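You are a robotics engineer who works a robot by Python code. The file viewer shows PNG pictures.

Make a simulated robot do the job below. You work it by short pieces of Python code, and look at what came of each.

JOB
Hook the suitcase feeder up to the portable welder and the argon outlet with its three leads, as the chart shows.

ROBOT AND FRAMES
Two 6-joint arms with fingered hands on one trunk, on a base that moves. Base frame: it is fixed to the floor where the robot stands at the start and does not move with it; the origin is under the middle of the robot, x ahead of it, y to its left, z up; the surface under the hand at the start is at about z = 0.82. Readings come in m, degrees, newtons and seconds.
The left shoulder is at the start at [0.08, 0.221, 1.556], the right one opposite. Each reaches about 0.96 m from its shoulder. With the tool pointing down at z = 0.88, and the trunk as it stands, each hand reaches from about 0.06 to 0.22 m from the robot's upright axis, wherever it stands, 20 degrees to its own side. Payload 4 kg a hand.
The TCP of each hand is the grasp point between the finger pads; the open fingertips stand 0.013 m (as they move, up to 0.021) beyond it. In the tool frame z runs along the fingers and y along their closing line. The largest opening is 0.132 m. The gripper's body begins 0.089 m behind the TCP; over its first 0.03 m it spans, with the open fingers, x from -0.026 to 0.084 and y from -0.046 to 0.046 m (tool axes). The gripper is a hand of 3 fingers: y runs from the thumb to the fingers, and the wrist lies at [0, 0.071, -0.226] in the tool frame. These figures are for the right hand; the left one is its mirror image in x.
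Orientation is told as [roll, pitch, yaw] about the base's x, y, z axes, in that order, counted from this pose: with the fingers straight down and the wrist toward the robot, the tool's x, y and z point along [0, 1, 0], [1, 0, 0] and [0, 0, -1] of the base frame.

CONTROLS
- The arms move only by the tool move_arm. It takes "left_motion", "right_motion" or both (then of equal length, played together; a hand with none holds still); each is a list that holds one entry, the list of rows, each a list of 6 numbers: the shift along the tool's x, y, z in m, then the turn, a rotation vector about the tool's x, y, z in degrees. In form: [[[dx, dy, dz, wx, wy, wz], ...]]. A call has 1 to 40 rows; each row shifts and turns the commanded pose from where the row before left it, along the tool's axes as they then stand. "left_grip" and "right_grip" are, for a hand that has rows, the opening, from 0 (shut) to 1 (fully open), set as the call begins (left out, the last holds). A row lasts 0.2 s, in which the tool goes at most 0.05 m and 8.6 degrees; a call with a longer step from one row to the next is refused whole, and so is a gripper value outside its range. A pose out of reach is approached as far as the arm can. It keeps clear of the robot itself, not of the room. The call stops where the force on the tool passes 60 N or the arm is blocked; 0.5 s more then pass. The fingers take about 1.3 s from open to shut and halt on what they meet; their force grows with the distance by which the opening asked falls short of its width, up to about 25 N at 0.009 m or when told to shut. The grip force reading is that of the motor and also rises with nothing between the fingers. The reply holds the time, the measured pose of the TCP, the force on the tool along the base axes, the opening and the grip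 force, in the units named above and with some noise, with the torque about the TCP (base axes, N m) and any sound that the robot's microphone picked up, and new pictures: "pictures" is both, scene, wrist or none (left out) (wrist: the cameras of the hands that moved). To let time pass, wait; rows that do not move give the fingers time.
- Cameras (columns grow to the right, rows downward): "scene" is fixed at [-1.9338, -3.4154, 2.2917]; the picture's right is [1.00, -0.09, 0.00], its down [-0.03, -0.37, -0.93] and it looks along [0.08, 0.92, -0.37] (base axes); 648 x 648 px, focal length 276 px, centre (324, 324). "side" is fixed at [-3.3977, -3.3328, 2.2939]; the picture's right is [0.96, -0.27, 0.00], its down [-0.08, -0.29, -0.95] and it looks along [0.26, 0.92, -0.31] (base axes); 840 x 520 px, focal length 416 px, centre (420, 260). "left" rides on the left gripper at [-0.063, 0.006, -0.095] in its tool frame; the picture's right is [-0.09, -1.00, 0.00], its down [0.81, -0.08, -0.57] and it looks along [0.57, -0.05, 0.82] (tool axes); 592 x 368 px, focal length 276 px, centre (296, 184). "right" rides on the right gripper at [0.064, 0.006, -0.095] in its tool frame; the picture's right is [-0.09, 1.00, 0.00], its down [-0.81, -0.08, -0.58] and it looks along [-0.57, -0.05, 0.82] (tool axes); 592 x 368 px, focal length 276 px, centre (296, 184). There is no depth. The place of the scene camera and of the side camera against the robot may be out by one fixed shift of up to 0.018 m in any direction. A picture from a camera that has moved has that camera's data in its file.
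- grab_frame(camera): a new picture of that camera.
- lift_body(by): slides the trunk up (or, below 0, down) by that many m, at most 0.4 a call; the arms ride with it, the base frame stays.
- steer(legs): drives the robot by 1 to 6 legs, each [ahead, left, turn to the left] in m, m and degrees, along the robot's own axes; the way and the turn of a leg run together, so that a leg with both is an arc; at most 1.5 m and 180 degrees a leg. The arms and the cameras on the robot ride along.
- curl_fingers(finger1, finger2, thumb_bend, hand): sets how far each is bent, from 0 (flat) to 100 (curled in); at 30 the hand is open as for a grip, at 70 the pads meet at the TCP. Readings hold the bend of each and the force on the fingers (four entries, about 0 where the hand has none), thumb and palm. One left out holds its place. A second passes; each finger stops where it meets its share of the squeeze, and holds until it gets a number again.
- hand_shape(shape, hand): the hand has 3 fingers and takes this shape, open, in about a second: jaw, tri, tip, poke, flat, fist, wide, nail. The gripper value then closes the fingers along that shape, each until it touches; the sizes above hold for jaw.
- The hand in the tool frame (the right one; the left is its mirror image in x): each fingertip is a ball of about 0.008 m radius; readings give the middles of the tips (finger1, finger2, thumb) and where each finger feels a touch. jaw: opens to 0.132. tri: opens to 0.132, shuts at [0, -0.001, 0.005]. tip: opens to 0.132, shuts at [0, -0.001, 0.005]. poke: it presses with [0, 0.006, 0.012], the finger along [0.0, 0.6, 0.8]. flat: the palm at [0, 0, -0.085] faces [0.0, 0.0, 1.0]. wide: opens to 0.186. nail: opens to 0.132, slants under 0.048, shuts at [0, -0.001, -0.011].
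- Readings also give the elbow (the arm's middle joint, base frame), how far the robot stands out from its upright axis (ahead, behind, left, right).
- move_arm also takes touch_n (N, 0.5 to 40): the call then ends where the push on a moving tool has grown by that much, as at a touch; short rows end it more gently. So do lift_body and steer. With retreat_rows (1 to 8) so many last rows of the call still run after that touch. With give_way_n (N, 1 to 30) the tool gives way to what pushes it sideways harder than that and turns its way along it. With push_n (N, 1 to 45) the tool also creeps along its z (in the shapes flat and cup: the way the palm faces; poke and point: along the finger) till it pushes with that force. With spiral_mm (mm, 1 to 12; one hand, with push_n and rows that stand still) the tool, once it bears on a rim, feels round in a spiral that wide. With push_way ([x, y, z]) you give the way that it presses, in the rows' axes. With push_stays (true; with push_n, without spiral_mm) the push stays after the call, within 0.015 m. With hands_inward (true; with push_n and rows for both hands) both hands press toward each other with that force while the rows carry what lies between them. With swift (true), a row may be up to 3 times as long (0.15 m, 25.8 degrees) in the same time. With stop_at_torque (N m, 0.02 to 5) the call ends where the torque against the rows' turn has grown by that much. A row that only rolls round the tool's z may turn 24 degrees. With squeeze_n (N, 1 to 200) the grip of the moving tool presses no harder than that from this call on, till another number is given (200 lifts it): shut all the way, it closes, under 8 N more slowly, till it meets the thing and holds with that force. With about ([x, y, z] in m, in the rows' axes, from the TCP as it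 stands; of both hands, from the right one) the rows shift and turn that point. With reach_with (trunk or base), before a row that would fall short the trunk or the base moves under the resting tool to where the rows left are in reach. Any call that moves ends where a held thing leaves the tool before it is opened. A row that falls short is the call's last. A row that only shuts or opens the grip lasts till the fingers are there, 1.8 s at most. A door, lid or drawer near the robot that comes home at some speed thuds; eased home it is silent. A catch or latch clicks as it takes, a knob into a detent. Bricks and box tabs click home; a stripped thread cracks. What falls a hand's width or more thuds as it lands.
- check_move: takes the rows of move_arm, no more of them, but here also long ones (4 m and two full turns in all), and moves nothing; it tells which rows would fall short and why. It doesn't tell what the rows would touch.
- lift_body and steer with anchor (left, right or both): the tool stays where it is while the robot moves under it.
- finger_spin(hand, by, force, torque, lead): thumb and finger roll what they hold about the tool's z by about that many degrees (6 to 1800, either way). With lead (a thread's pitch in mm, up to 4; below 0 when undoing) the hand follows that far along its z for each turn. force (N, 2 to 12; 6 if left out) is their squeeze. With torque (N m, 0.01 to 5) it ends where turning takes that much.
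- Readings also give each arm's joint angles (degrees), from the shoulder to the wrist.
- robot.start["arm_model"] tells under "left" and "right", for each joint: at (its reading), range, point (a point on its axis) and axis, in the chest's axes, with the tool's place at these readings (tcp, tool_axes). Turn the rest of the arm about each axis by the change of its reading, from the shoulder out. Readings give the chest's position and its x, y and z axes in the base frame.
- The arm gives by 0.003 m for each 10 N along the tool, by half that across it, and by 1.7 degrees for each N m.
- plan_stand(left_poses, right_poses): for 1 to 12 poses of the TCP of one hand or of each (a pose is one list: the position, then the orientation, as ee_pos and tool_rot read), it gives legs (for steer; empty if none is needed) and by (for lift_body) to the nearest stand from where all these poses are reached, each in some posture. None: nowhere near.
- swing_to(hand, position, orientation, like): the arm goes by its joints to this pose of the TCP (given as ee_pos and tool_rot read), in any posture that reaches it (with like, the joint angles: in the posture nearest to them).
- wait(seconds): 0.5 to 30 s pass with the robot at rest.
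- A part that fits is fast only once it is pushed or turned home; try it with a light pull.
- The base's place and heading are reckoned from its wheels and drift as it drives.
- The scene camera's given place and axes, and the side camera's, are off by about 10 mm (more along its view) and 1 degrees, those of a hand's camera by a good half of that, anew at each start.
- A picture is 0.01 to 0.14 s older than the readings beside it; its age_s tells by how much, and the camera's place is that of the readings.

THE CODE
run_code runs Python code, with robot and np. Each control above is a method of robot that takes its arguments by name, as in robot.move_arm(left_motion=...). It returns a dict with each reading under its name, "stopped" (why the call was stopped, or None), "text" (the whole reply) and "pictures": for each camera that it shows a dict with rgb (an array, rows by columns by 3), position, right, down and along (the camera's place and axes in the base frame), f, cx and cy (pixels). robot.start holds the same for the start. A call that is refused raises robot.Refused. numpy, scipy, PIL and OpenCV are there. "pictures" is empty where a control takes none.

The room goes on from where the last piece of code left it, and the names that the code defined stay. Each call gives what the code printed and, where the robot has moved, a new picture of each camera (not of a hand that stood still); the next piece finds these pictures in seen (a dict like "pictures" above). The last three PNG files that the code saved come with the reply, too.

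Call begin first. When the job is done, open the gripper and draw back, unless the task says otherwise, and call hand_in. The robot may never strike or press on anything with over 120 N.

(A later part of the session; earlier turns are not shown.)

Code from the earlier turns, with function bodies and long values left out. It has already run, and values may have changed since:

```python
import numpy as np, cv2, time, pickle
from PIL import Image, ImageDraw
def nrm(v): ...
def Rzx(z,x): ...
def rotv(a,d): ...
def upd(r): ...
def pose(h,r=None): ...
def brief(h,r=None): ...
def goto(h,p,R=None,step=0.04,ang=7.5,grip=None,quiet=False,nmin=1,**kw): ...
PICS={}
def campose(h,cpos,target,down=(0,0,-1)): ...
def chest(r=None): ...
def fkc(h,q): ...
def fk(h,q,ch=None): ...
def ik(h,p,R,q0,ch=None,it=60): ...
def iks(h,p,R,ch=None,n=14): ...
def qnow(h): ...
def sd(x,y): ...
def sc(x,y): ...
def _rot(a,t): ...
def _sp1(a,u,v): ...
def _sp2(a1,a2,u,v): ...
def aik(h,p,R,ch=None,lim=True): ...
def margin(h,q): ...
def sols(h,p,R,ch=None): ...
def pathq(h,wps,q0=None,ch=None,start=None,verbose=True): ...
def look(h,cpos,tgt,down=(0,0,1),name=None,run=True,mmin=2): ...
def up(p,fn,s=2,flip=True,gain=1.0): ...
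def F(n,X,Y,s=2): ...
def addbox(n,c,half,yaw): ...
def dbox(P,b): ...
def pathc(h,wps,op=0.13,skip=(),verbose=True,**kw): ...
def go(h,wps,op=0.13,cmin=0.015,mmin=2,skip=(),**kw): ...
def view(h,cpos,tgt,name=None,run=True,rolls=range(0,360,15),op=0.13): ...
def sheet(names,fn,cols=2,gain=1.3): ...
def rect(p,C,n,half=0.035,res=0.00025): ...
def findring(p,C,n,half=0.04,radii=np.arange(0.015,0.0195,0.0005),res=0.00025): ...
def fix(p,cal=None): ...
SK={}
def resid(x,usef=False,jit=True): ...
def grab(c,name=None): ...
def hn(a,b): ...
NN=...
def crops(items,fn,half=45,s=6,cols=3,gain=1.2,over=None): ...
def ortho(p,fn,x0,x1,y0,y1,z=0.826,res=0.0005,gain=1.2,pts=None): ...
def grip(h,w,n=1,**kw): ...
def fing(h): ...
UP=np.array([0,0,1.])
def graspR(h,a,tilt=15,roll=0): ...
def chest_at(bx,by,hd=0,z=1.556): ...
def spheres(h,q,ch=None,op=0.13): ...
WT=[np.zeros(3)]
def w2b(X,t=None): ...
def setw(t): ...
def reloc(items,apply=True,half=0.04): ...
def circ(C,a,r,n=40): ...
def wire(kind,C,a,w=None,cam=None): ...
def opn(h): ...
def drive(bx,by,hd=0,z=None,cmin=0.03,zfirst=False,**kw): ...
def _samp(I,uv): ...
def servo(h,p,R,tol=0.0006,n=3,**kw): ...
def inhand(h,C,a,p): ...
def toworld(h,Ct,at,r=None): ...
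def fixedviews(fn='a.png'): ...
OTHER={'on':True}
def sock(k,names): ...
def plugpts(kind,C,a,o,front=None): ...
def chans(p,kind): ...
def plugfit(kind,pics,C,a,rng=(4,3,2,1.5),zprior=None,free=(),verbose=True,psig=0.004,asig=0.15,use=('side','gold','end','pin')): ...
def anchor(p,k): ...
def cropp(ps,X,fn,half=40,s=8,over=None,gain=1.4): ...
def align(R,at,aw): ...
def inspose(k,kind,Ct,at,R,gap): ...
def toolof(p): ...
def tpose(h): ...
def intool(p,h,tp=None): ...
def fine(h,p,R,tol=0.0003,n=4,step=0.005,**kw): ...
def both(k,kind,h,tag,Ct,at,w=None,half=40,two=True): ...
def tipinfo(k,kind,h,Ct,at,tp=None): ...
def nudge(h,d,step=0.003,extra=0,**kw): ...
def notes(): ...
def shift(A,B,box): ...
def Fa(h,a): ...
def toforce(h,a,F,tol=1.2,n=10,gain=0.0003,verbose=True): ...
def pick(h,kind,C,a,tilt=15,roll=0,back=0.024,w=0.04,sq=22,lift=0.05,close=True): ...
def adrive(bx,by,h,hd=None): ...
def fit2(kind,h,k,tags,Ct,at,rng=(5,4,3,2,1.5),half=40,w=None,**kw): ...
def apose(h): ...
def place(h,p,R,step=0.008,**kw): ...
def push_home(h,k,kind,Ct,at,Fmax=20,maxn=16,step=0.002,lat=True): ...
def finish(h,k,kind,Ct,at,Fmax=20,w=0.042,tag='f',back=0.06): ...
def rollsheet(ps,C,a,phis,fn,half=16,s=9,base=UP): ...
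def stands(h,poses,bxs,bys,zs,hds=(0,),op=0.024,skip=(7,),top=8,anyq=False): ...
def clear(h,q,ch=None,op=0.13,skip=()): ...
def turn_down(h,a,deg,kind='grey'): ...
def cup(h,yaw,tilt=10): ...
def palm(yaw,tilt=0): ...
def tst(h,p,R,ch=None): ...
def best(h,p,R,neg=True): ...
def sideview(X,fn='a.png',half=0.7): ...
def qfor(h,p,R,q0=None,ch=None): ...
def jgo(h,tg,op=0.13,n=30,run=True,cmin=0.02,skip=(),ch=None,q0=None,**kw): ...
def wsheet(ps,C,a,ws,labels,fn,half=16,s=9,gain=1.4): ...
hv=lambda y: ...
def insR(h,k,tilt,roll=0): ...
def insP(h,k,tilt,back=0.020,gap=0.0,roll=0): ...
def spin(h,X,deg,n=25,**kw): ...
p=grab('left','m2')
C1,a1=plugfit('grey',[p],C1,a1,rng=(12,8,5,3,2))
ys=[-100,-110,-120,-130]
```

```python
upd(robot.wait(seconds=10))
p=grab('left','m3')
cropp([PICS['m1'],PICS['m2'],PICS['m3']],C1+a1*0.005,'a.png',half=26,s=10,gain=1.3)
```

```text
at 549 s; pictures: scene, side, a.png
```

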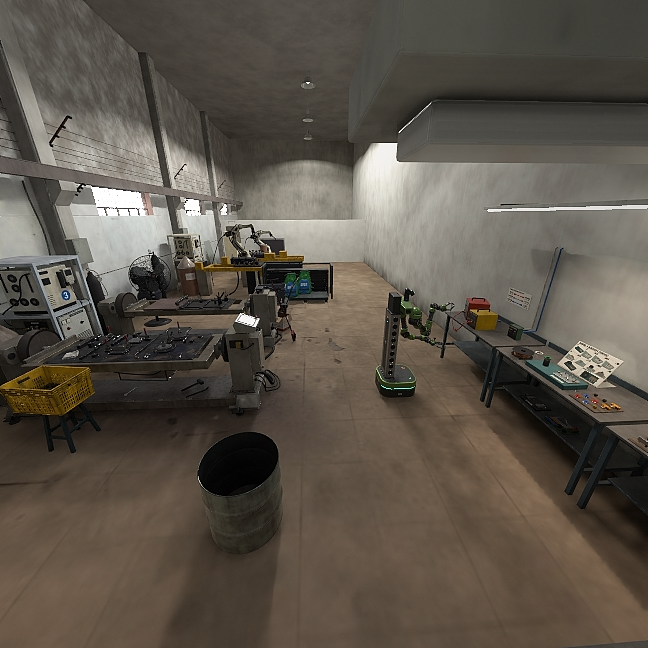

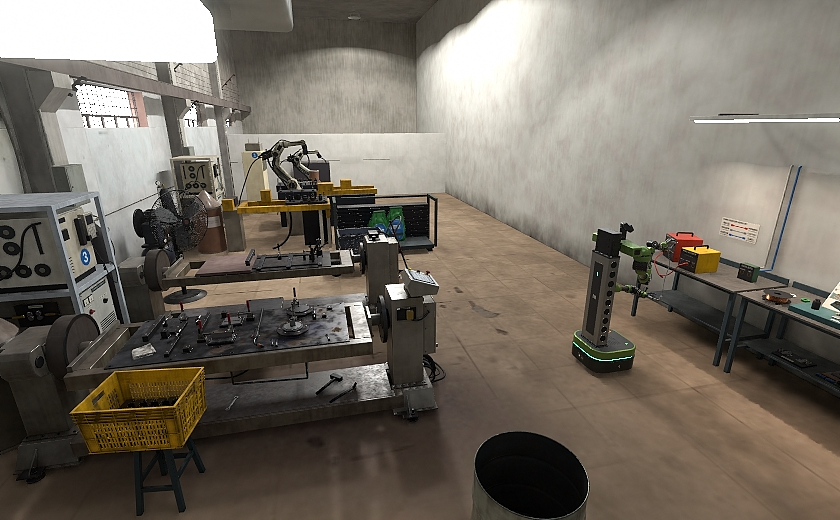

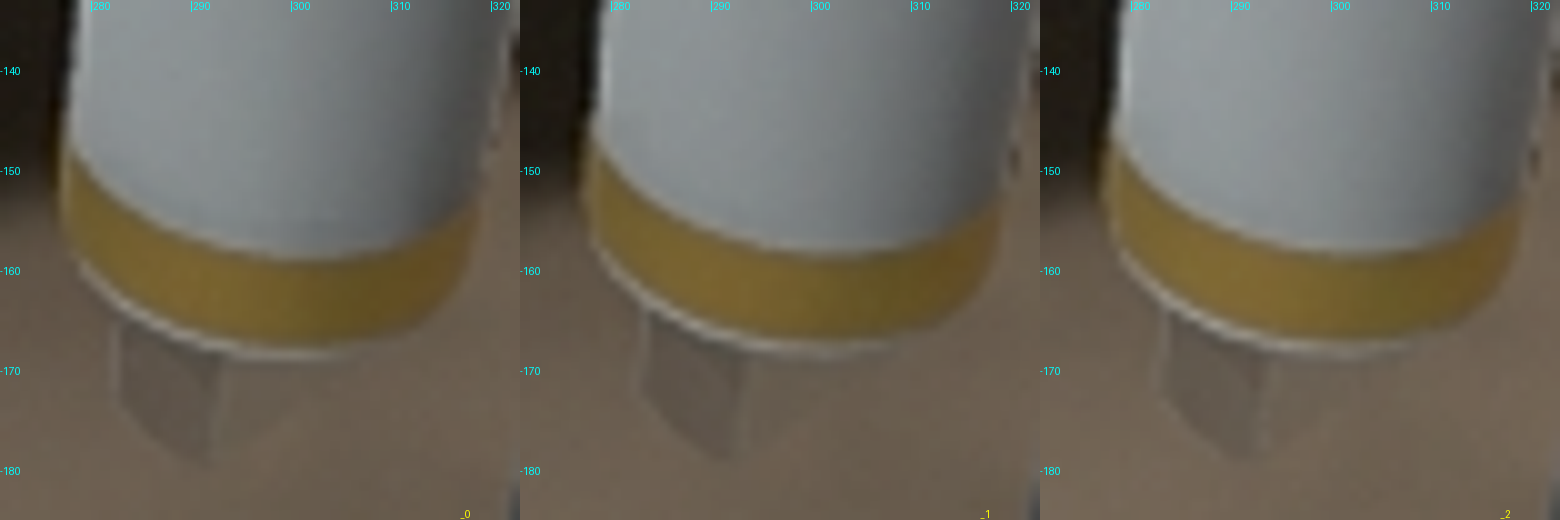

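```python
def hangpose(h,C,a,yaw,tilt=15,back=0.021,off=0.0):
    u=hv(yaw);u=nrm(u-a*(u@a));z=u*np.cos(np.radians(tilt))+a*np.sin(np.radians(tilt));R=Rzx(z,-a if h=='right' else a)
    return C-a*back-R[:,2]*(0.005+off),R
C1,a1=plugfit('grey',[PICS['m3']],C1,a1)
C1=C1+hv(-30)*0.0015
for y in(-15,-30,-45): print(y,tst('left',*hangpose('left',C1,a1,y)))
grip('left',0.05)
jgo('left',[hangpose('left',C1,a1,-15,off=0.03)],0.05,n=12)
p=grab('left','m4');C1,a1=plugfit('grey',[p,PICS['m3']],C1,a1)
goto('left',*hangpose('left',C1,a1,-15),step=0.005)
p=grab('left','m5');cropp([p],C1-a1*0.02,'a.png',half=100,s=4,over=wire('grey',C1,a1),gain=1.3)
pp,RR=toolof(p);Cc,ac=plugfit('grey',[p],C1,a1);print('in tool',RR.T@(Cc-pp),RR.T@ac,RR.T@(Cc-ac*0.021-pp))
```

```text
grey C [ 0.0518 -0.2054  0.5814] a [ 0.0355 -0.0212 -0.9991] n [53] med px 0.15 sd mm [0.32 0.21 0.36] deg [0.4 0.7] {}
-15 [([-2, 4, 0, 78, 84, -54, 6], 61)]
-30 [([5, 11, 0, 70, 82, -75, 1], 40)]
-45 [([8, 21, 0, 56, 79, -92, -6], 23)]
left end q [ -1  -1   0  85  83 -56   8] margin 38 clear (0.102, 'column', 'upper') step 0.002 ang 2.4
left t 554.3 pos [0.0204, -0.1983, 0.6107] rot [-77.3, 1.0, 74.6] F [0.7, 0.2, -0.1] T [0.01, 0.02, 0.0] open 0.05 gf 0.1 q [-0.6, -0.9, 0.0, 85.5, 82.6, -56.1, 8.5] stopped None
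grey C [ 0.053  -0.2059  0.5819] a [ 0.0674 -0.034  -0.9971] n [50, 45] med px 0.28 sd mm [0.19 0.1  0.24] deg [0.3 0.4] {}
left t 556.0 pos [0.045, -0.2028, 0.6039] rot [-79.0, 0.7, 75.2] F [-0.3, -0.8, 0.4] T [-0.04, 0.03, -0.04] open 0.05 gf 0.0 q [-1.6, 3.1, 0.0, 78.7, 86.2, -54.1, 3.0] stopped None
grey C [ 0.0539 -0.2065  0.5778] a [-0.0042 -0.0151 -0.9999] n [50] med px 0.13 sd mm [0.33 0.19 0.58] deg [0.5 0.4] {}
in tool [ 0.0229 -0.      0.0154] [ 0.9814 -0.0054  0.1919] [0.0023 0.0001 0.0113]
at 556 s; pictures: scene, left, side, a.png
```

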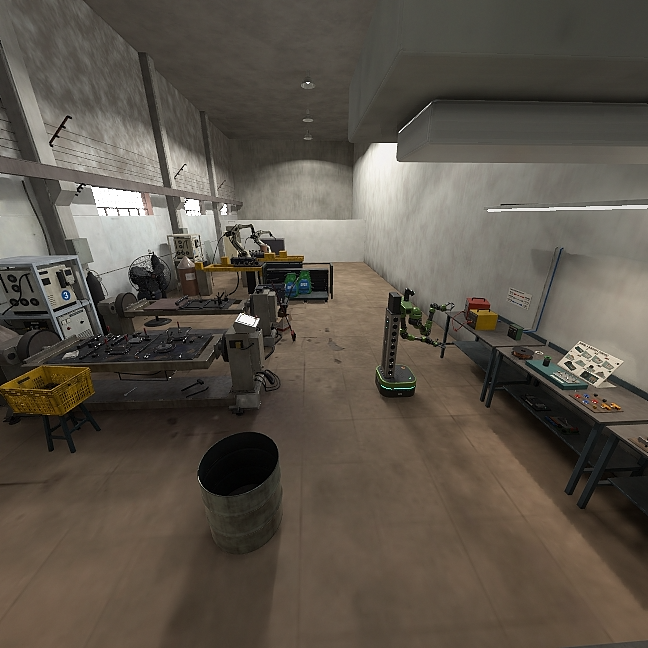

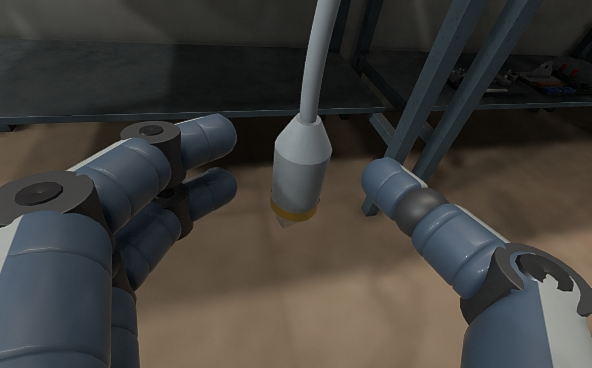

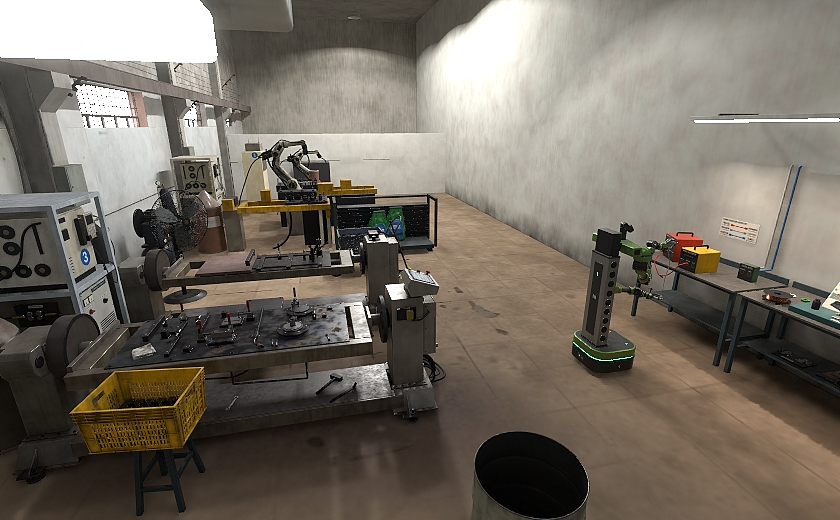

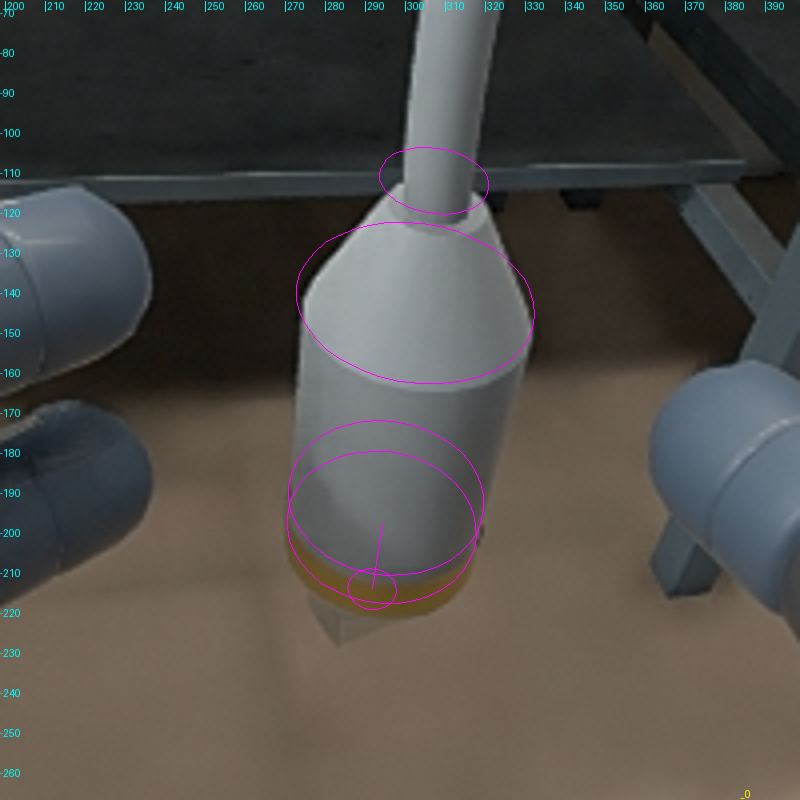

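```python
PICS['m5b']=grab('left')
Cc,ac=plugfit('grey',[PICS[n] for n in('m02','m3','m4','m5','m5b')],np.array([0.054,-0.2066,0.579]),nrm([0.04,-0.025,-1]))
pp,RR=apose('left');print('centre in tool',RR.T@(Cc-ac*0.021-pp),RR.T@ac)
C1,a1=Cc,ac
place('left',*hangpose('left',C1,a1,-15),step=0.003)
p=grab('left','m6');pp,RR=toolof(p);Cc,ac=plugfit('grey',[p],C1,a1);print('in tool',RR.T@(Cc-ac*0.021-pp),RR.T@ac)
grip('left',0.03);grip('left',0.0,squeeze_n=12);fing('left');brief('right')
p=grab('left','m7');cropp([PICS['m6'],p],C1-a1*0.02,'a.png',half=100,s=4,gain=1.3)
```

```text
grey C [ 0.0532 -0.2061  0.5793] a [ 0.027  -0.0138 -0.9995] n [37, 53, 26, 51, 52] med px 0.27 sd mm [0.09 0.06 0.12] deg [0.2 0.3] {}
centre in tool [ 0.0016 -0.0004  0.0092] [0.9754 0.0049 0.2204]
grey C [ 0.0534 -0.2079  0.5779] a [-0.0021 -0.0129 -0.9999] n [51] med px 0.16 sd mm [0.3  0.16 0.55] deg [0.5 0.5] {}
in tool [0.0002 0.0001 0.0072] [ 0.9733 -0.0075  0.2293]
left jaw open 0.013 bend [65.0, 68.0, 66.0] tips [[-0.0117, 0.0159, 0.006], [0.0118, 0.0117, 0.005], [0.0001, -0.0139, 0.0029]] ff [5.9, 3.2, 0.0, 0.1, 8.7, 0.0] gf 11.9
    left_touch [[-0.0114, 0.0097, 0.0061], [0.0066, 0.0102, 0.0131], [-0.0017, -0.0078, 0.0059]]
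right t 559.8 pos [0.0301, -0.2683, 1.2082] rot [-179.9, -70.3, 174.8] F [0.1, 0.9, -1.0] T [-0.04, 0.03, -0.02] open 0.0196 gf 22.2 q [-38.2, 47.0, 0.0, 118.5, -41.6, -99.5, 10.2] stopped None
at 560 s; pictures: scene, left, side, a.png
```

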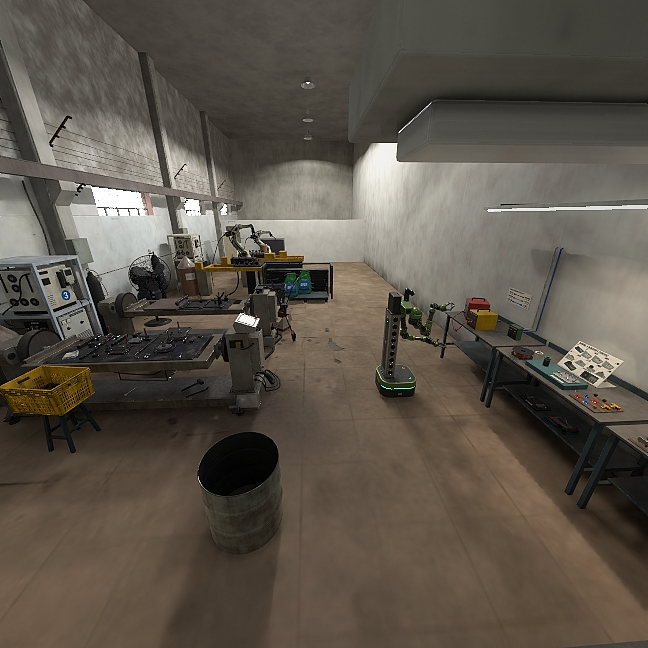

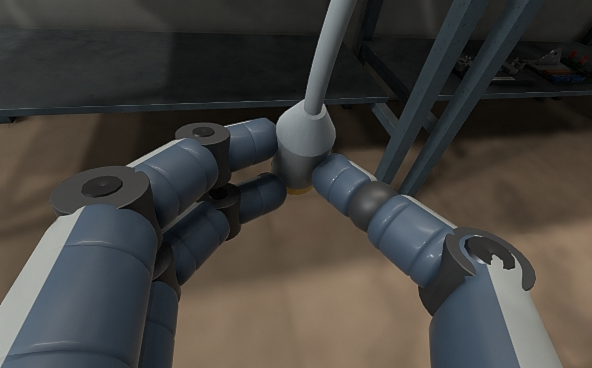

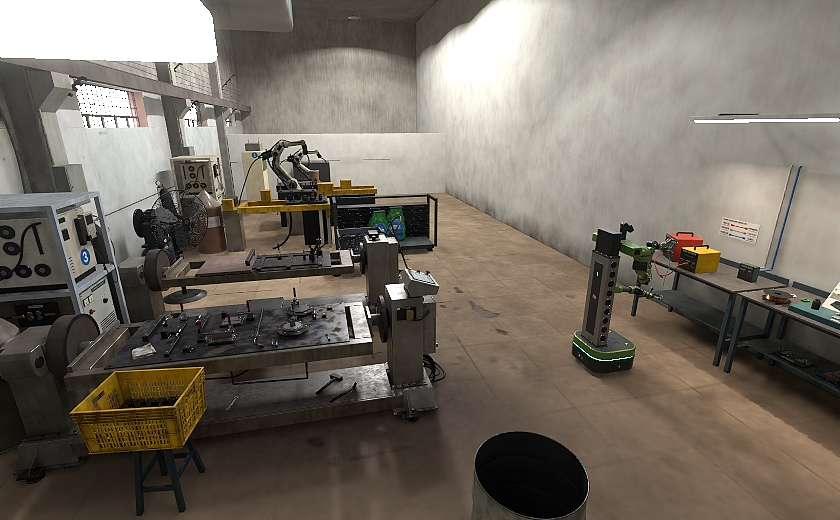

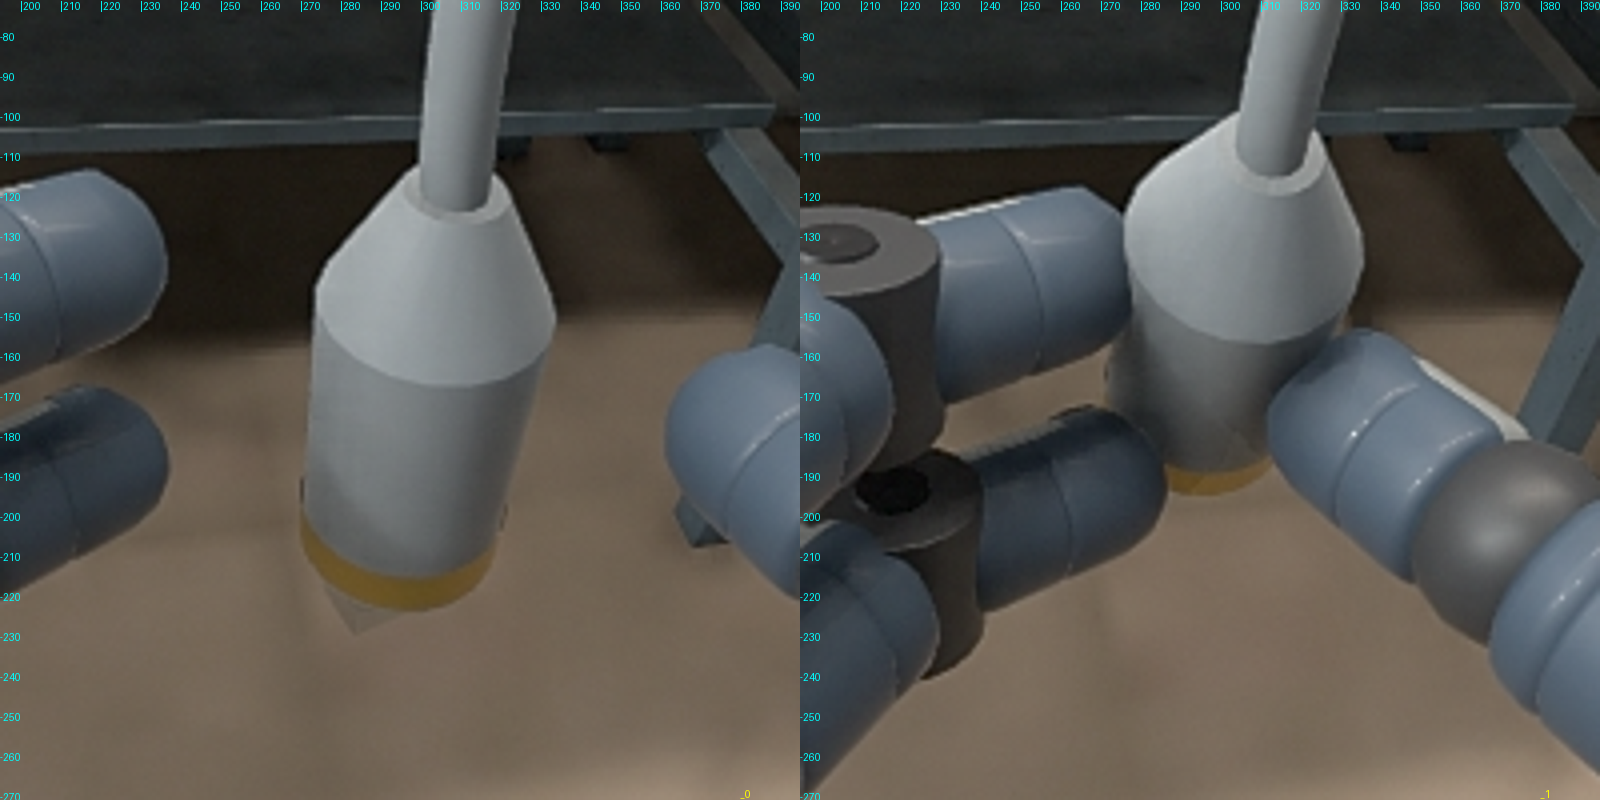

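```python
grip('left',0.045);upd(robot.wait(seconds=4))
p=grab('left','m8');pp,RR=toolof(p);Cc,ac=plugfit('grey',[p],C1,a1,rng=(8,5,3,2));print('in tool',RR.T@(Cc-ac*0.021-pp),RR.T@ac)
nudge('left',RR[:,2]*0.005+RR[:,0]*0.0005,step=0.002,extra=2)
p=grab('left','m9');pp,RR=toolof(p);Cc,ac=plugfit('grey',[p],C1,a1,rng=(8,5,3,2));print('in tool',RR.T@(Cc-ac*0.021-pp),RR.T@ac)
grip('left',0.028);grip('left',0.0,squeeze_n=7);fing('left')
p=grab('left','m10');cropp([PICS['m9'],p],C1-a1*0.02,'a.png',half=100,s=4,gain=1.3)
```

```text
grey C [ 0.0542 -0.2119  0.5808] a [ 0.0867 -0.0602 -0.9944] n [54] med px 0.14 sd mm [0.22 0.12 0.37] deg [0.2 0.4] {}
in tool [-0.0022 -0.003   0.0061] [ 0.9456 -0.0301  0.324 ]
grey C [ 0.0544 -0.211   0.5814] a [ 0.0762 -0.0561 -0.9955] n [52] med px 0.13 sd mm [0.24 0.13 0.43] deg [0.2 0.4] {}
in tool [-0.003  -0.0028  0.0015] [ 0.9494 -0.0291  0.3126]
left jaw open 0.0178 bend [65.0, 65.0, 64.0] tips [[-0.0115, 0.0161, 0.0048], [0.0117, 0.0165, 0.005], [0.0002, -0.0178, 0.0037]] ff [3.2, 3.7, 0.0, 0.1, 7.1, 0.0] gf 6.8
    left_touch [[-0.0106, 0.0103, 0.0023], [0.0112, 0.0113, 0.0063], [-0.0002, -0.0112, 0.0043]]
at 569 s; pictures: scene, left, side, a.png
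```

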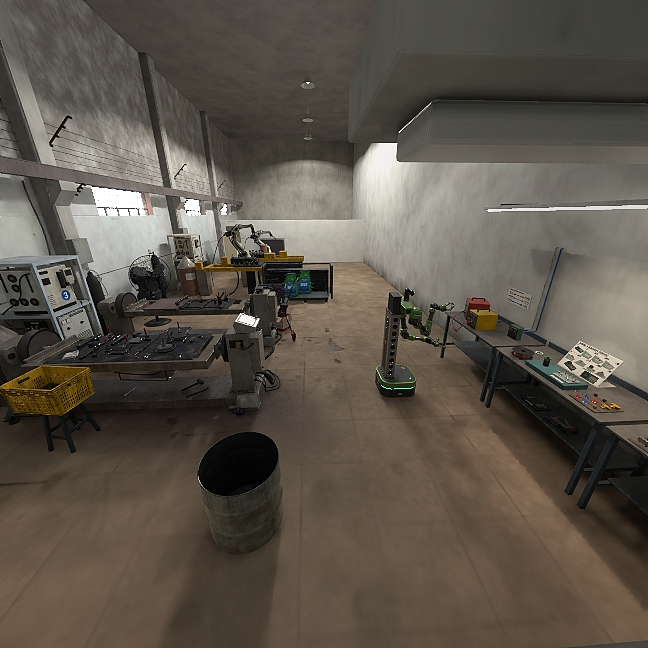

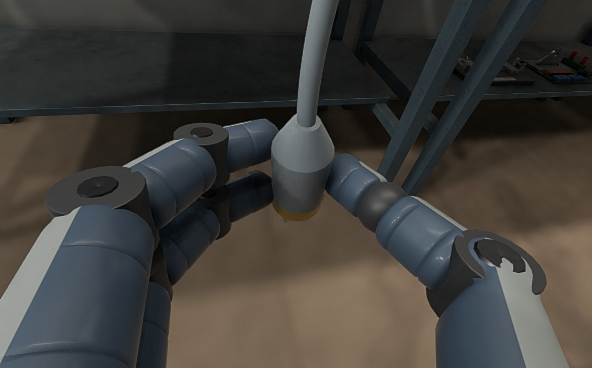

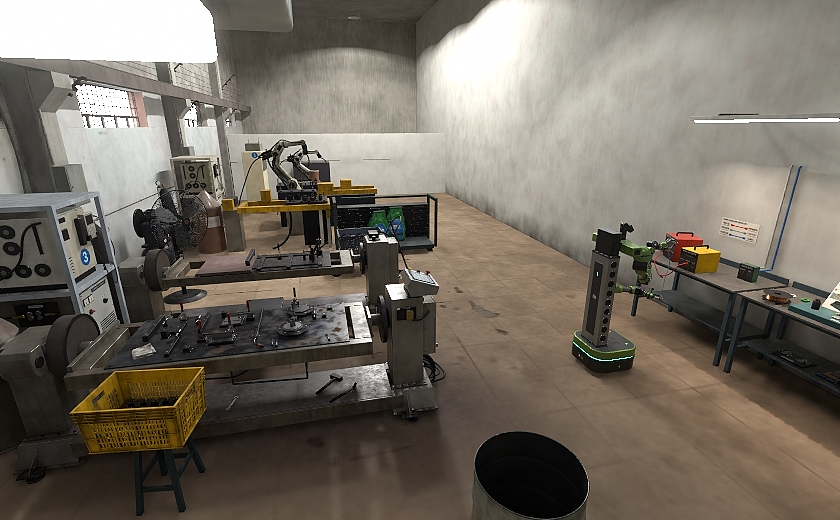

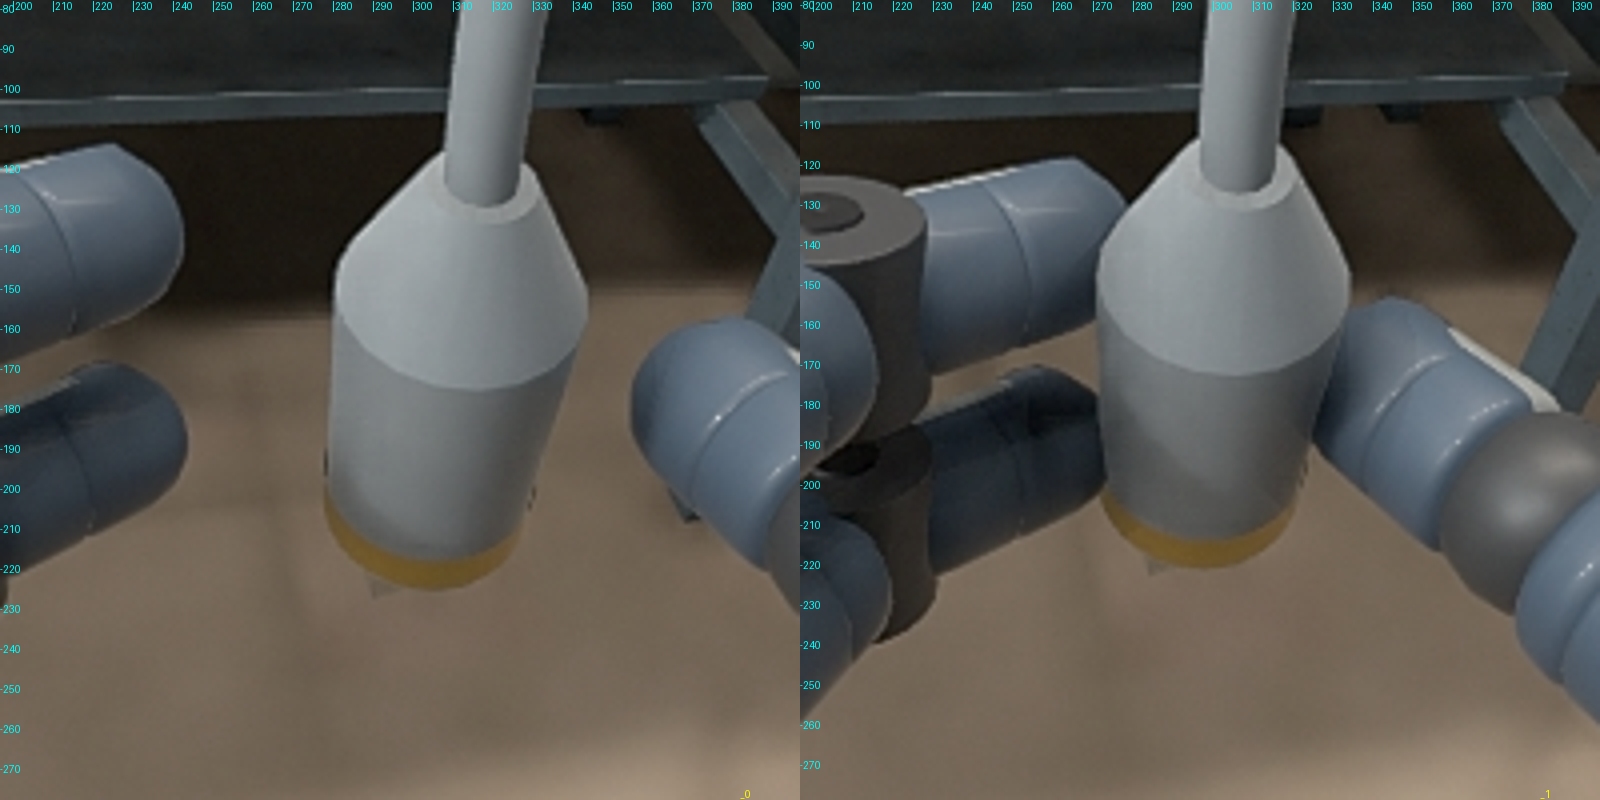

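```python
pp,RR=pose('left');X=pp+RR[:,2]*0.004
spin('left',X,-30,n=14)
grip('left',0.05);pp,RR=pose('left')
goto('left',pp-RR[:,2]*0.03,step=0.008)
C1=Cc
jgo('left',[hangpose('left',C1+[0,0,-0.035],-UP,-15,tilt=5,off=0.03)],0.05,n=12)
upd(robot.wait(seconds=2))
p=grab('left','m11');C1,a1=plugfit('grey',[p],C1,a1,rng=(12,8,5,3,2))
ys=[-80,-90,-100,-110]
cropp([p],C1,'b.png',half=60,s=6,over=wire('grey',C1,a1),gain=1.3)
wsheet([p],C1+a1*0.003,a1,[None]+[hv(y) for y in ys],['-']+ys,'a.png',half=22,s=7)
```

```text
left end q [  8  22   0  53  79 -92  -7] margin 23 clear (0.102, 'column', 'upper') step 0.001 ang 4.0
left t 572.6 pos [0.0557, -0.2036, 0.6] rot [-77.1, 0.4, 45.0] F [0.3, 0.0, -0.5] T [0.01, -0.04, 0.01] open 0.0178 gf 6.9 q [7.7, 21.7, 0.0, 54.2, 79.6, -91.7, -5.9] stopped None
left t 575.4 pos [0.0354, -0.183, 0.6056] rot [-77.1, 0.4, 45.0] F [0.0, -0.2, 0.2] T [-0.04, 0.01, 0.02] open 0.0497 gf 0.1 q [10.5, 18.0, 0.0, 60.8, 79.1, -94.9, -3.6] stopped None
left end q [ -1   2   0  69  98 -55 -16] margin 20 clear (0.102, 'column', 'upper') step 0.008 ang 4.9
left t 578.1 pos [0.0191, -0.2032, 0.57] rot [-84.8, 0.1, 74.9] F [-0.3, -0.8, 0.4] T [0.01, 0.01, 0.0] open 0.0498 gf 0.0 q [-1.6, 1.6, 0.0, 70.6, 97.8, -55.2, -15.6] stopped None
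grey C [ 0.0541 -0.2103  0.5811] a [ 0.0889 -0.0537 -0.9946] n [53] med px 0.12 sd mm [0.43 0.14 0.23] deg [0.3 1. ] {}
at 580 s; pictures: scene, left, side, b.png, a.png
```

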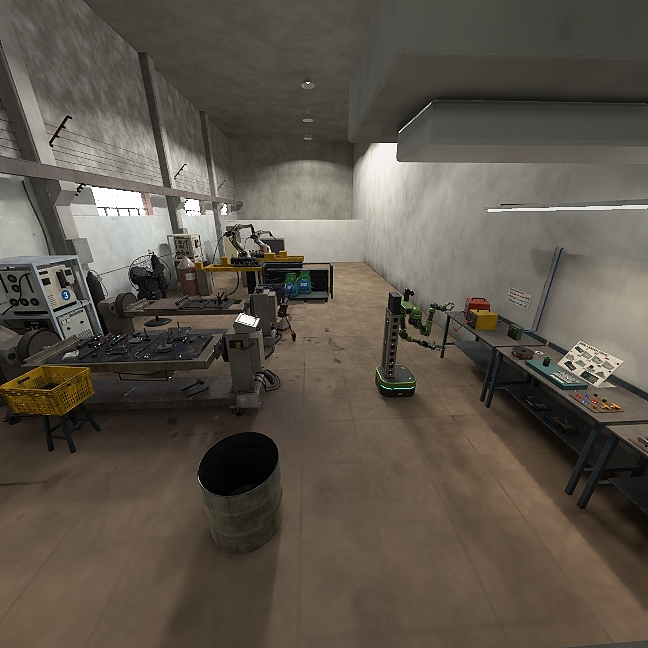

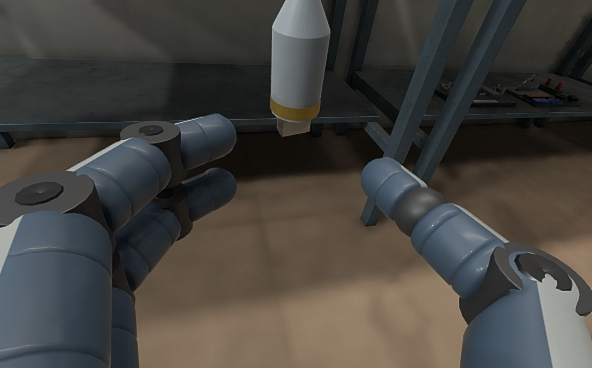

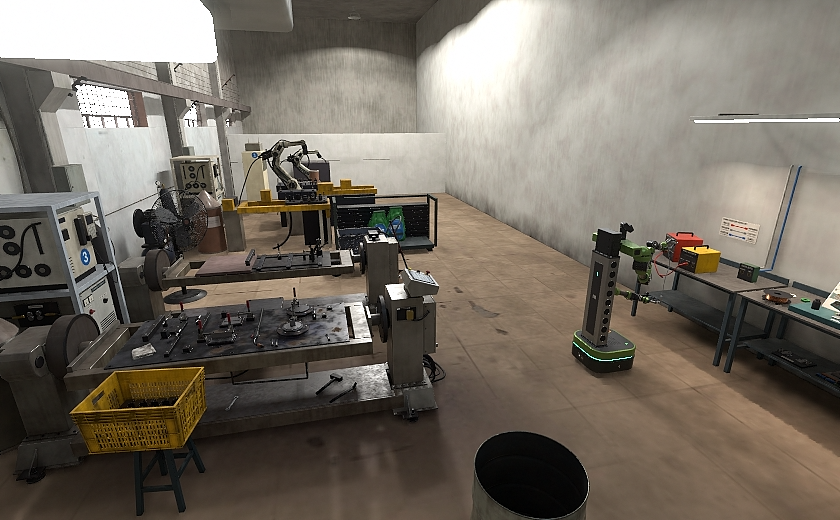

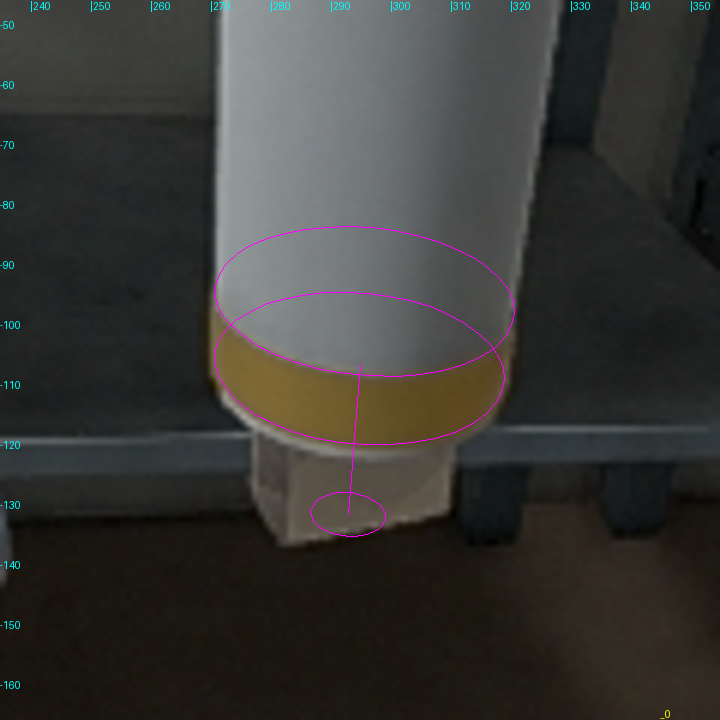

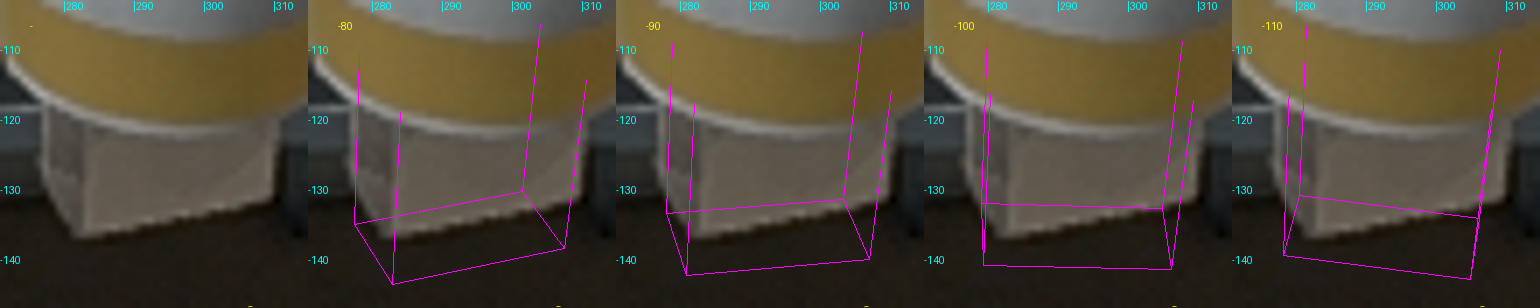

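```python
for y in(-10,-5,0,5,10,15): print(y,tst('left',*hangpose('left',C1,a1,y,tilt=12)))
ys=[-72,-77,-82,-87]
wsheet([p],C1+a1*0.000,a1,[None]+[hv(y) for y in ys],['-']+ys,'a.png',half=22,s=7)
```

```text
-10 [([-5, 3, 0, 75, 97, -47, -8], 67), ([-5, 3, 0, 75, -83, 47, 172], 0)]
-5 [([-8, 2, 0, 76, 99, -39, -8], 65), ([-8, 2, 0, 76, -81, 39, 172], 0)]
0 [([-11, 1, 0, 77, 103, -31, -10], 61), ([-11, 1, 0, 77, -77, 31, 170], 2)]
5 [([-14, 1, 0, 77, 109, -24, -15], 55), ([-14, 1, 0, 77, -71, 24, 165], 7)]
10 [([-17, 1, 0, 77, 119, -16, -23], 45), ([-17, 1, 0, 77, -61, 16, 157], 15)]
15 [([-20, 2, 0, 76, 143, -10, -45], 21), ([-20, 2, 0, 76, -38, 10, 135], 37)]
at 580 s; pictures: a.png
```

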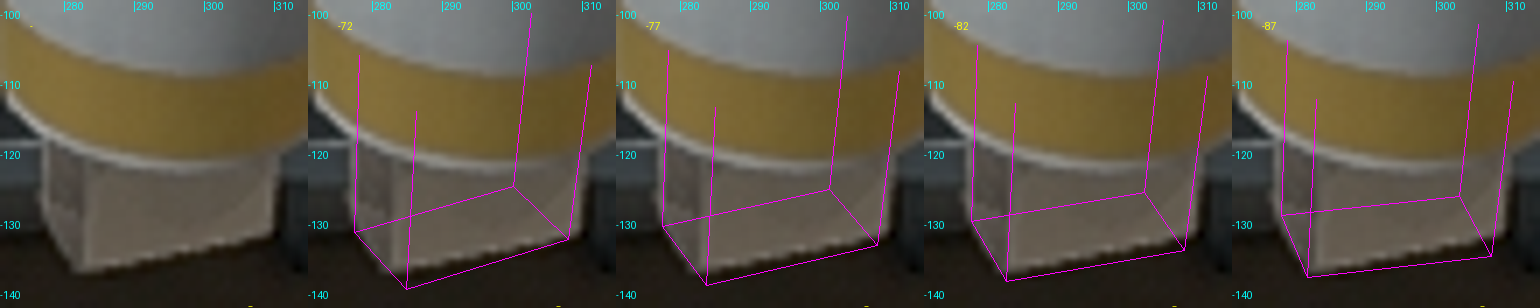

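```python
def hanggrip(h,C,a,yaw,tag,tilt=14,back=0.021,zc=0.0015,close=True,n=14):
    jgo(h,[hangpose(h,C,a,yaw,tilt,back,off=0.018)],0.05,n=n)
    for it in range(3):
        p=grab(h,tag+'%d'%it);pp,RR=toolof(p);C,a=plugfit('grey',[p],C,a,rng=(8,5,3,2),verbose=False)
        c=RR.T@(C-a*back-pp);print('centre in tool',c,'axis',RR.T@a)
        e=c-[0,0,zc]
        if np.abs(e).max()<0.0011 or it==2: break
        nudge(h,RR@e,step=0.004,extra=2)
    if close:
        grip(h,0.028);grip(h,0.0,squeeze_n=7);fing(h);grip(h,0.0,squeeze_n=22,n=4);fing(h)
    q=grab(h,tag+'c');cropp([p,q],C-a*0.02,'a.png',half=100,s=4,gain=1.3)
    return C,a
C1,a1=hanggrip('left',C1,a1,8,'n')
```

```text
left end q [-17  -2   0  82 104 -17  -7] margin 60 clear (0.102, 'column', 'upper') step 0.006 ang 3.2
left t 583.4 pos [0.0308, -0.2137, 0.6064] rot [-80.7, 3.8, 98.1] F [0.3, 1.0, -0.1] T [0.0, 0.01, -0.05] open 0.0498 gf 0.1 q [-17.1, -2.1, 0.0, 83.1, 104.2, -16.7, -7.4] stopped None
centre in tool [-0.0017  0.0008  0.0228] axis [ 0.9574 -0.0076  0.2888]
centre in tool [ 0.0005 -0.0002  0.0028] axis [ 0.9635 -0.0048  0.2678]
centre in tool [-0.0002  0.0005  0.002 ] axis [ 0.9625 -0.0046  0.2711]
left jaw open 0.0187 bend [64.0, 64.0, 65.0] tips [[-0.0116, 0.0178, 0.0049], [0.012, 0.0182, 0.0047], [-0.0002, -0.0153, 0.0042]] ff [2.8, 3.3, 0.0, 0.1, 6.0, 0.1] gf 7.4
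    left_touch [[-0.0105, 0.0126, 0.0034], [0.0111, 0.0126, 0.0057], [-0.0007, -0.0104, 0.0027]]
left jaw open 0.0193 bend [65.0, 65.0, 65.0] tips [[-0.0117, 0.0172, 0.0038], [0.011, 0.0164, 0.0051], [0.0004, -0.0147, 0.0032]] ff [8.9, 9.8, 0.0, 0.0, 19.4, 0.0] gf 22.2
    left_touch [[-0.0108, 0.0118, 0.0029], [0.0112, 0.0121, 0.0038], [0.0, -0.0094, 0.0017]]
at 590 s; pictures: scene, left, side, a.png
```

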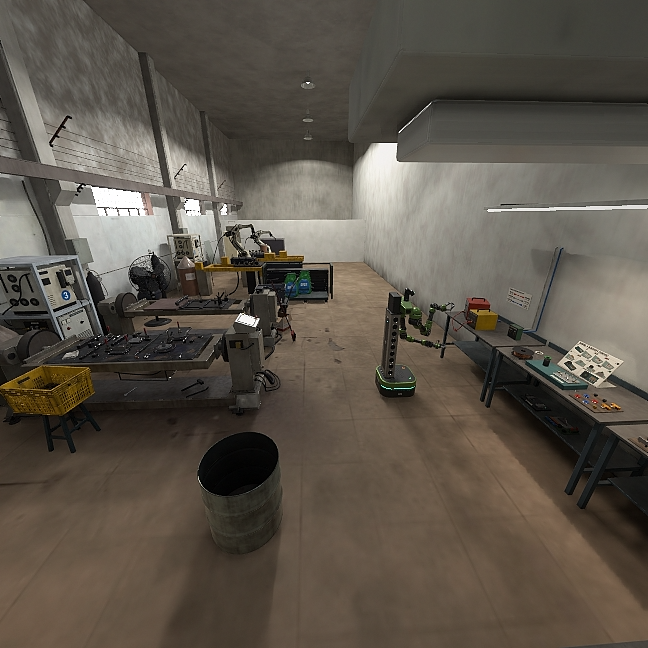

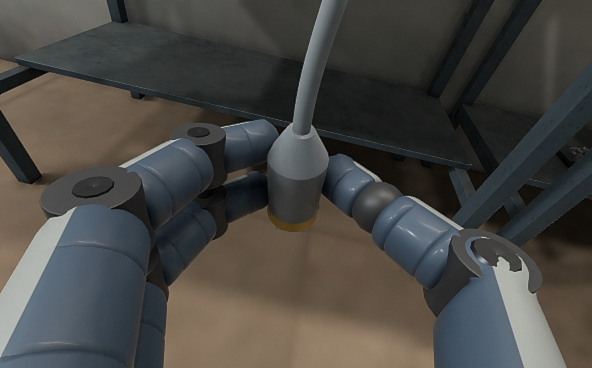

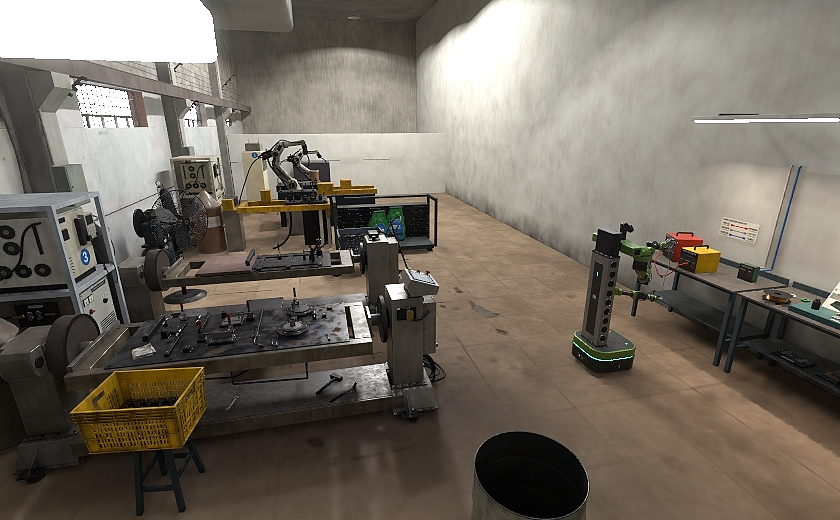

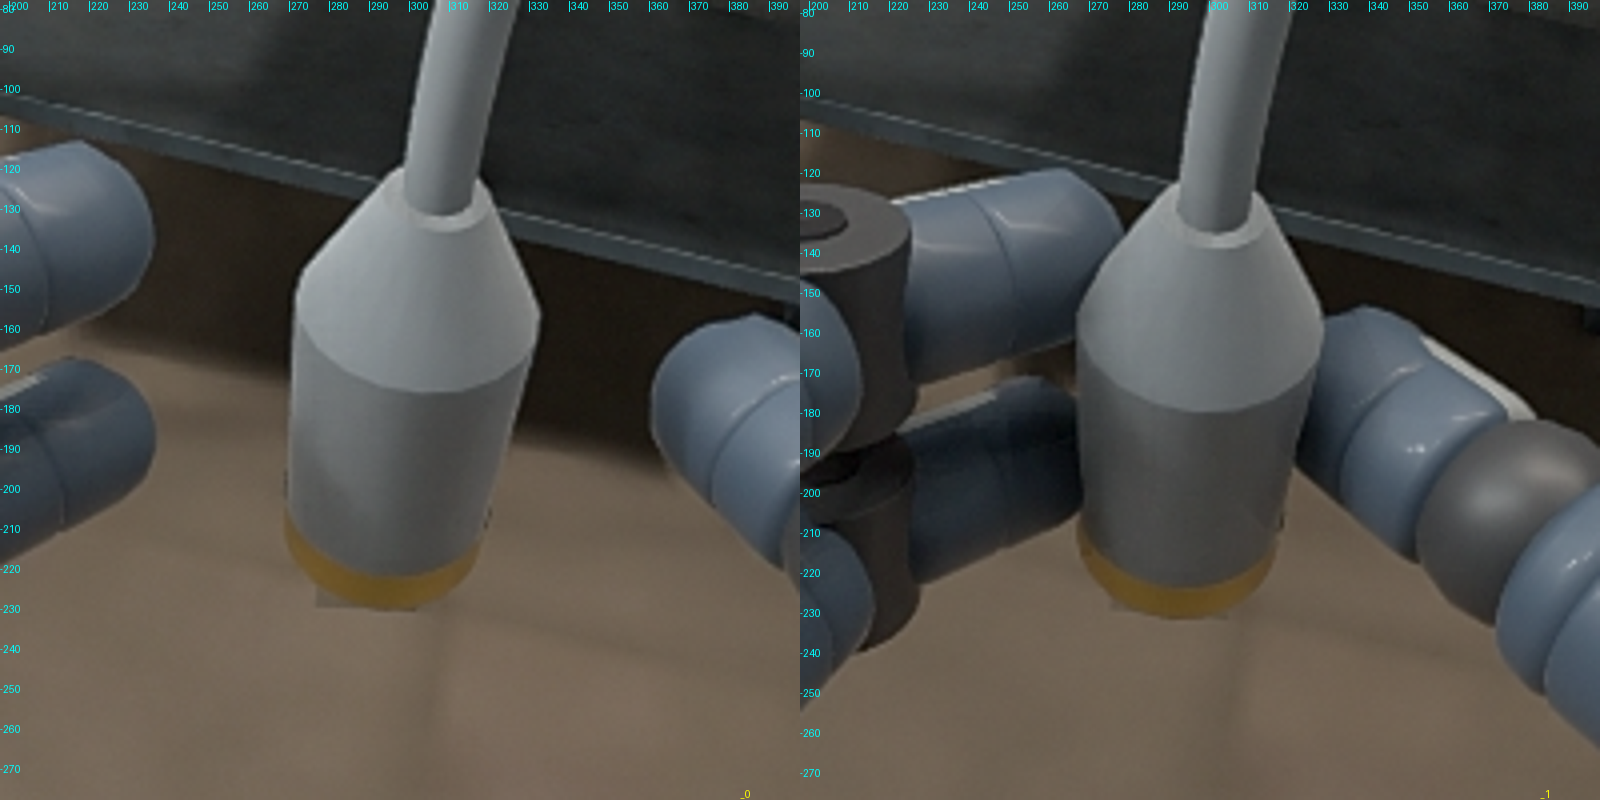

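```python
jgo('left',[([0.08,-0.14,0.66],cup('left',-10,10)),([0.10,-0.10,0.76],palm(-15,5))],0.024,n=30)
fing('left')
jgo('right',[([0.12,-0.42,1.05],palm(5,-15)),([0.10,-0.52,0.85],palm(10,0))],0.024,n=30)
fing('right');fing('left')
sideview([0,-0.3,0.85])
```

```text
left end q [  3  11   0 103  14 -71 -18] margin 44 clear (0.102, 'column', 'upper') step 0.013 ang 8.7
Traceback (most recent call last):
  File "code114", line 1, in <module>
    jgo('left',[([0.08,-0.14,0.66],cup('left',-10,10)),([0.10,-0.10,0.76],palm(-15,5))],0.024,n=30)
    ~~~^^^^^^^^^^^^^^^^^^^^^^^^^^^^^^^^^^^^^^^^^^^^^^^^^^^^^^^^^^^^^^^^^^^^^^^^^^^^^^^^^^^^^^^^^^^^
  File "code101", line 18, in jgo
    if m<1 or cl[0]<cmin or st>0.049 or an>8.4: raise RuntimeError('jgo refused')
                                                ^^^^^^^^^^^^^^^^^^^^^^^^^^^^^^^^^
RuntimeError: jgo refused
at 590 s; pictures: none, as the robot has not moved
```

```python
jgo('left',[([0.08,-0.14,0.66],cup('left',-10,10)),([0.10,-0.10,0.76],palm(-15,5))],0.024,n=40)
fing('left')
jgo('right',[([0.12,-0.42,1.05],palm(5,-15)),([0.10,-0.52,0.85],palm(10,0))],0.024,n=30)
fing('right');fing('left')
sideview([0,-0.3,0.85])
```

```text
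left end q [  3  11   0 103  14 -71 -18] margin 44 clear (0.102, 'column', 'upper') step 0.010 ang 6.5
left t 598.1 pos [0.1016, -0.0998, 0.7611] rot [0.4, -85.3, -15.4] F [-1.1, 0.4, -1.3] T [0.0, 0.03, -0.01] open 0.0194 gf 21.7 q [2.9, 10.2, 0.0, 104.4, 13.8, -71.4, -18.0] stopped None
left jaw open 0.0194 bend [65.0, 65.0, 65.0] tips [[-0.0118, 0.0155, 0.0043], [0.011, 0.0164, 0.0051], [0.0004, -0.0147, 0.0032]] ff [8.6, 10.6, 0.1, 0.0, 19.9, 0.0] gf 21.7
    left_touch [[-0.0112, 0.0116, 0.0015], [0.0113, 0.0122, 0.0043], [0.0004, -0.0105, 0.002]]
right end q [  7  13   0 113  13 -78 -13] margin 16 clear (0.103, 'column', 'upper') step 0.030 ang 2.1
right t 605.2 pos [0.1006, -0.5185, 0.8487] rot [159.6, -89.6, -149.4] F [0.3, -0.8, -1.2] T [0.01, 0.0, 0.01] open 0.0195 gf 22.0 q [7.0, 12.3, 0.0, 114.0, 12.9, -77.3, -13.4] stopped None
right jaw open 0.0195 bend [65.0, 66.0, 64.0] tips [[0.013, 0.0155, 0.0053], [-0.0123, 0.0164, 0.0041], [0.0006, -0.0174, 0.0033]] ff [10.5, 10.3, 0.0, 0.1, 21.2, 0.0] gf 22.0
    right_touch [[0.0106, 0.01, 0.0051], [-0.0127, 0.0106, 0.003], [0.0002, -0.0111, 0.0032]]
left jaw open 0.0193 bend [66.0, 66.0, 65.0] tips [[-0.0122, 0.0151, 0.0035], [0.0117, 0.0154, 0.0036], [0.0001, -0.0166, 0.0033]] ff [9.4, 11.4, 0.0, 0.1, 21.6, 0.1] gf 21.9
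    left_touch [[-0.012, 0.0101, 0.0011], [0.0118, 0.0114, 0.0026], [0.0003, -0.0116, 0.0023]]
at 605 s; pictures: scene, right, left, side, a.png
```

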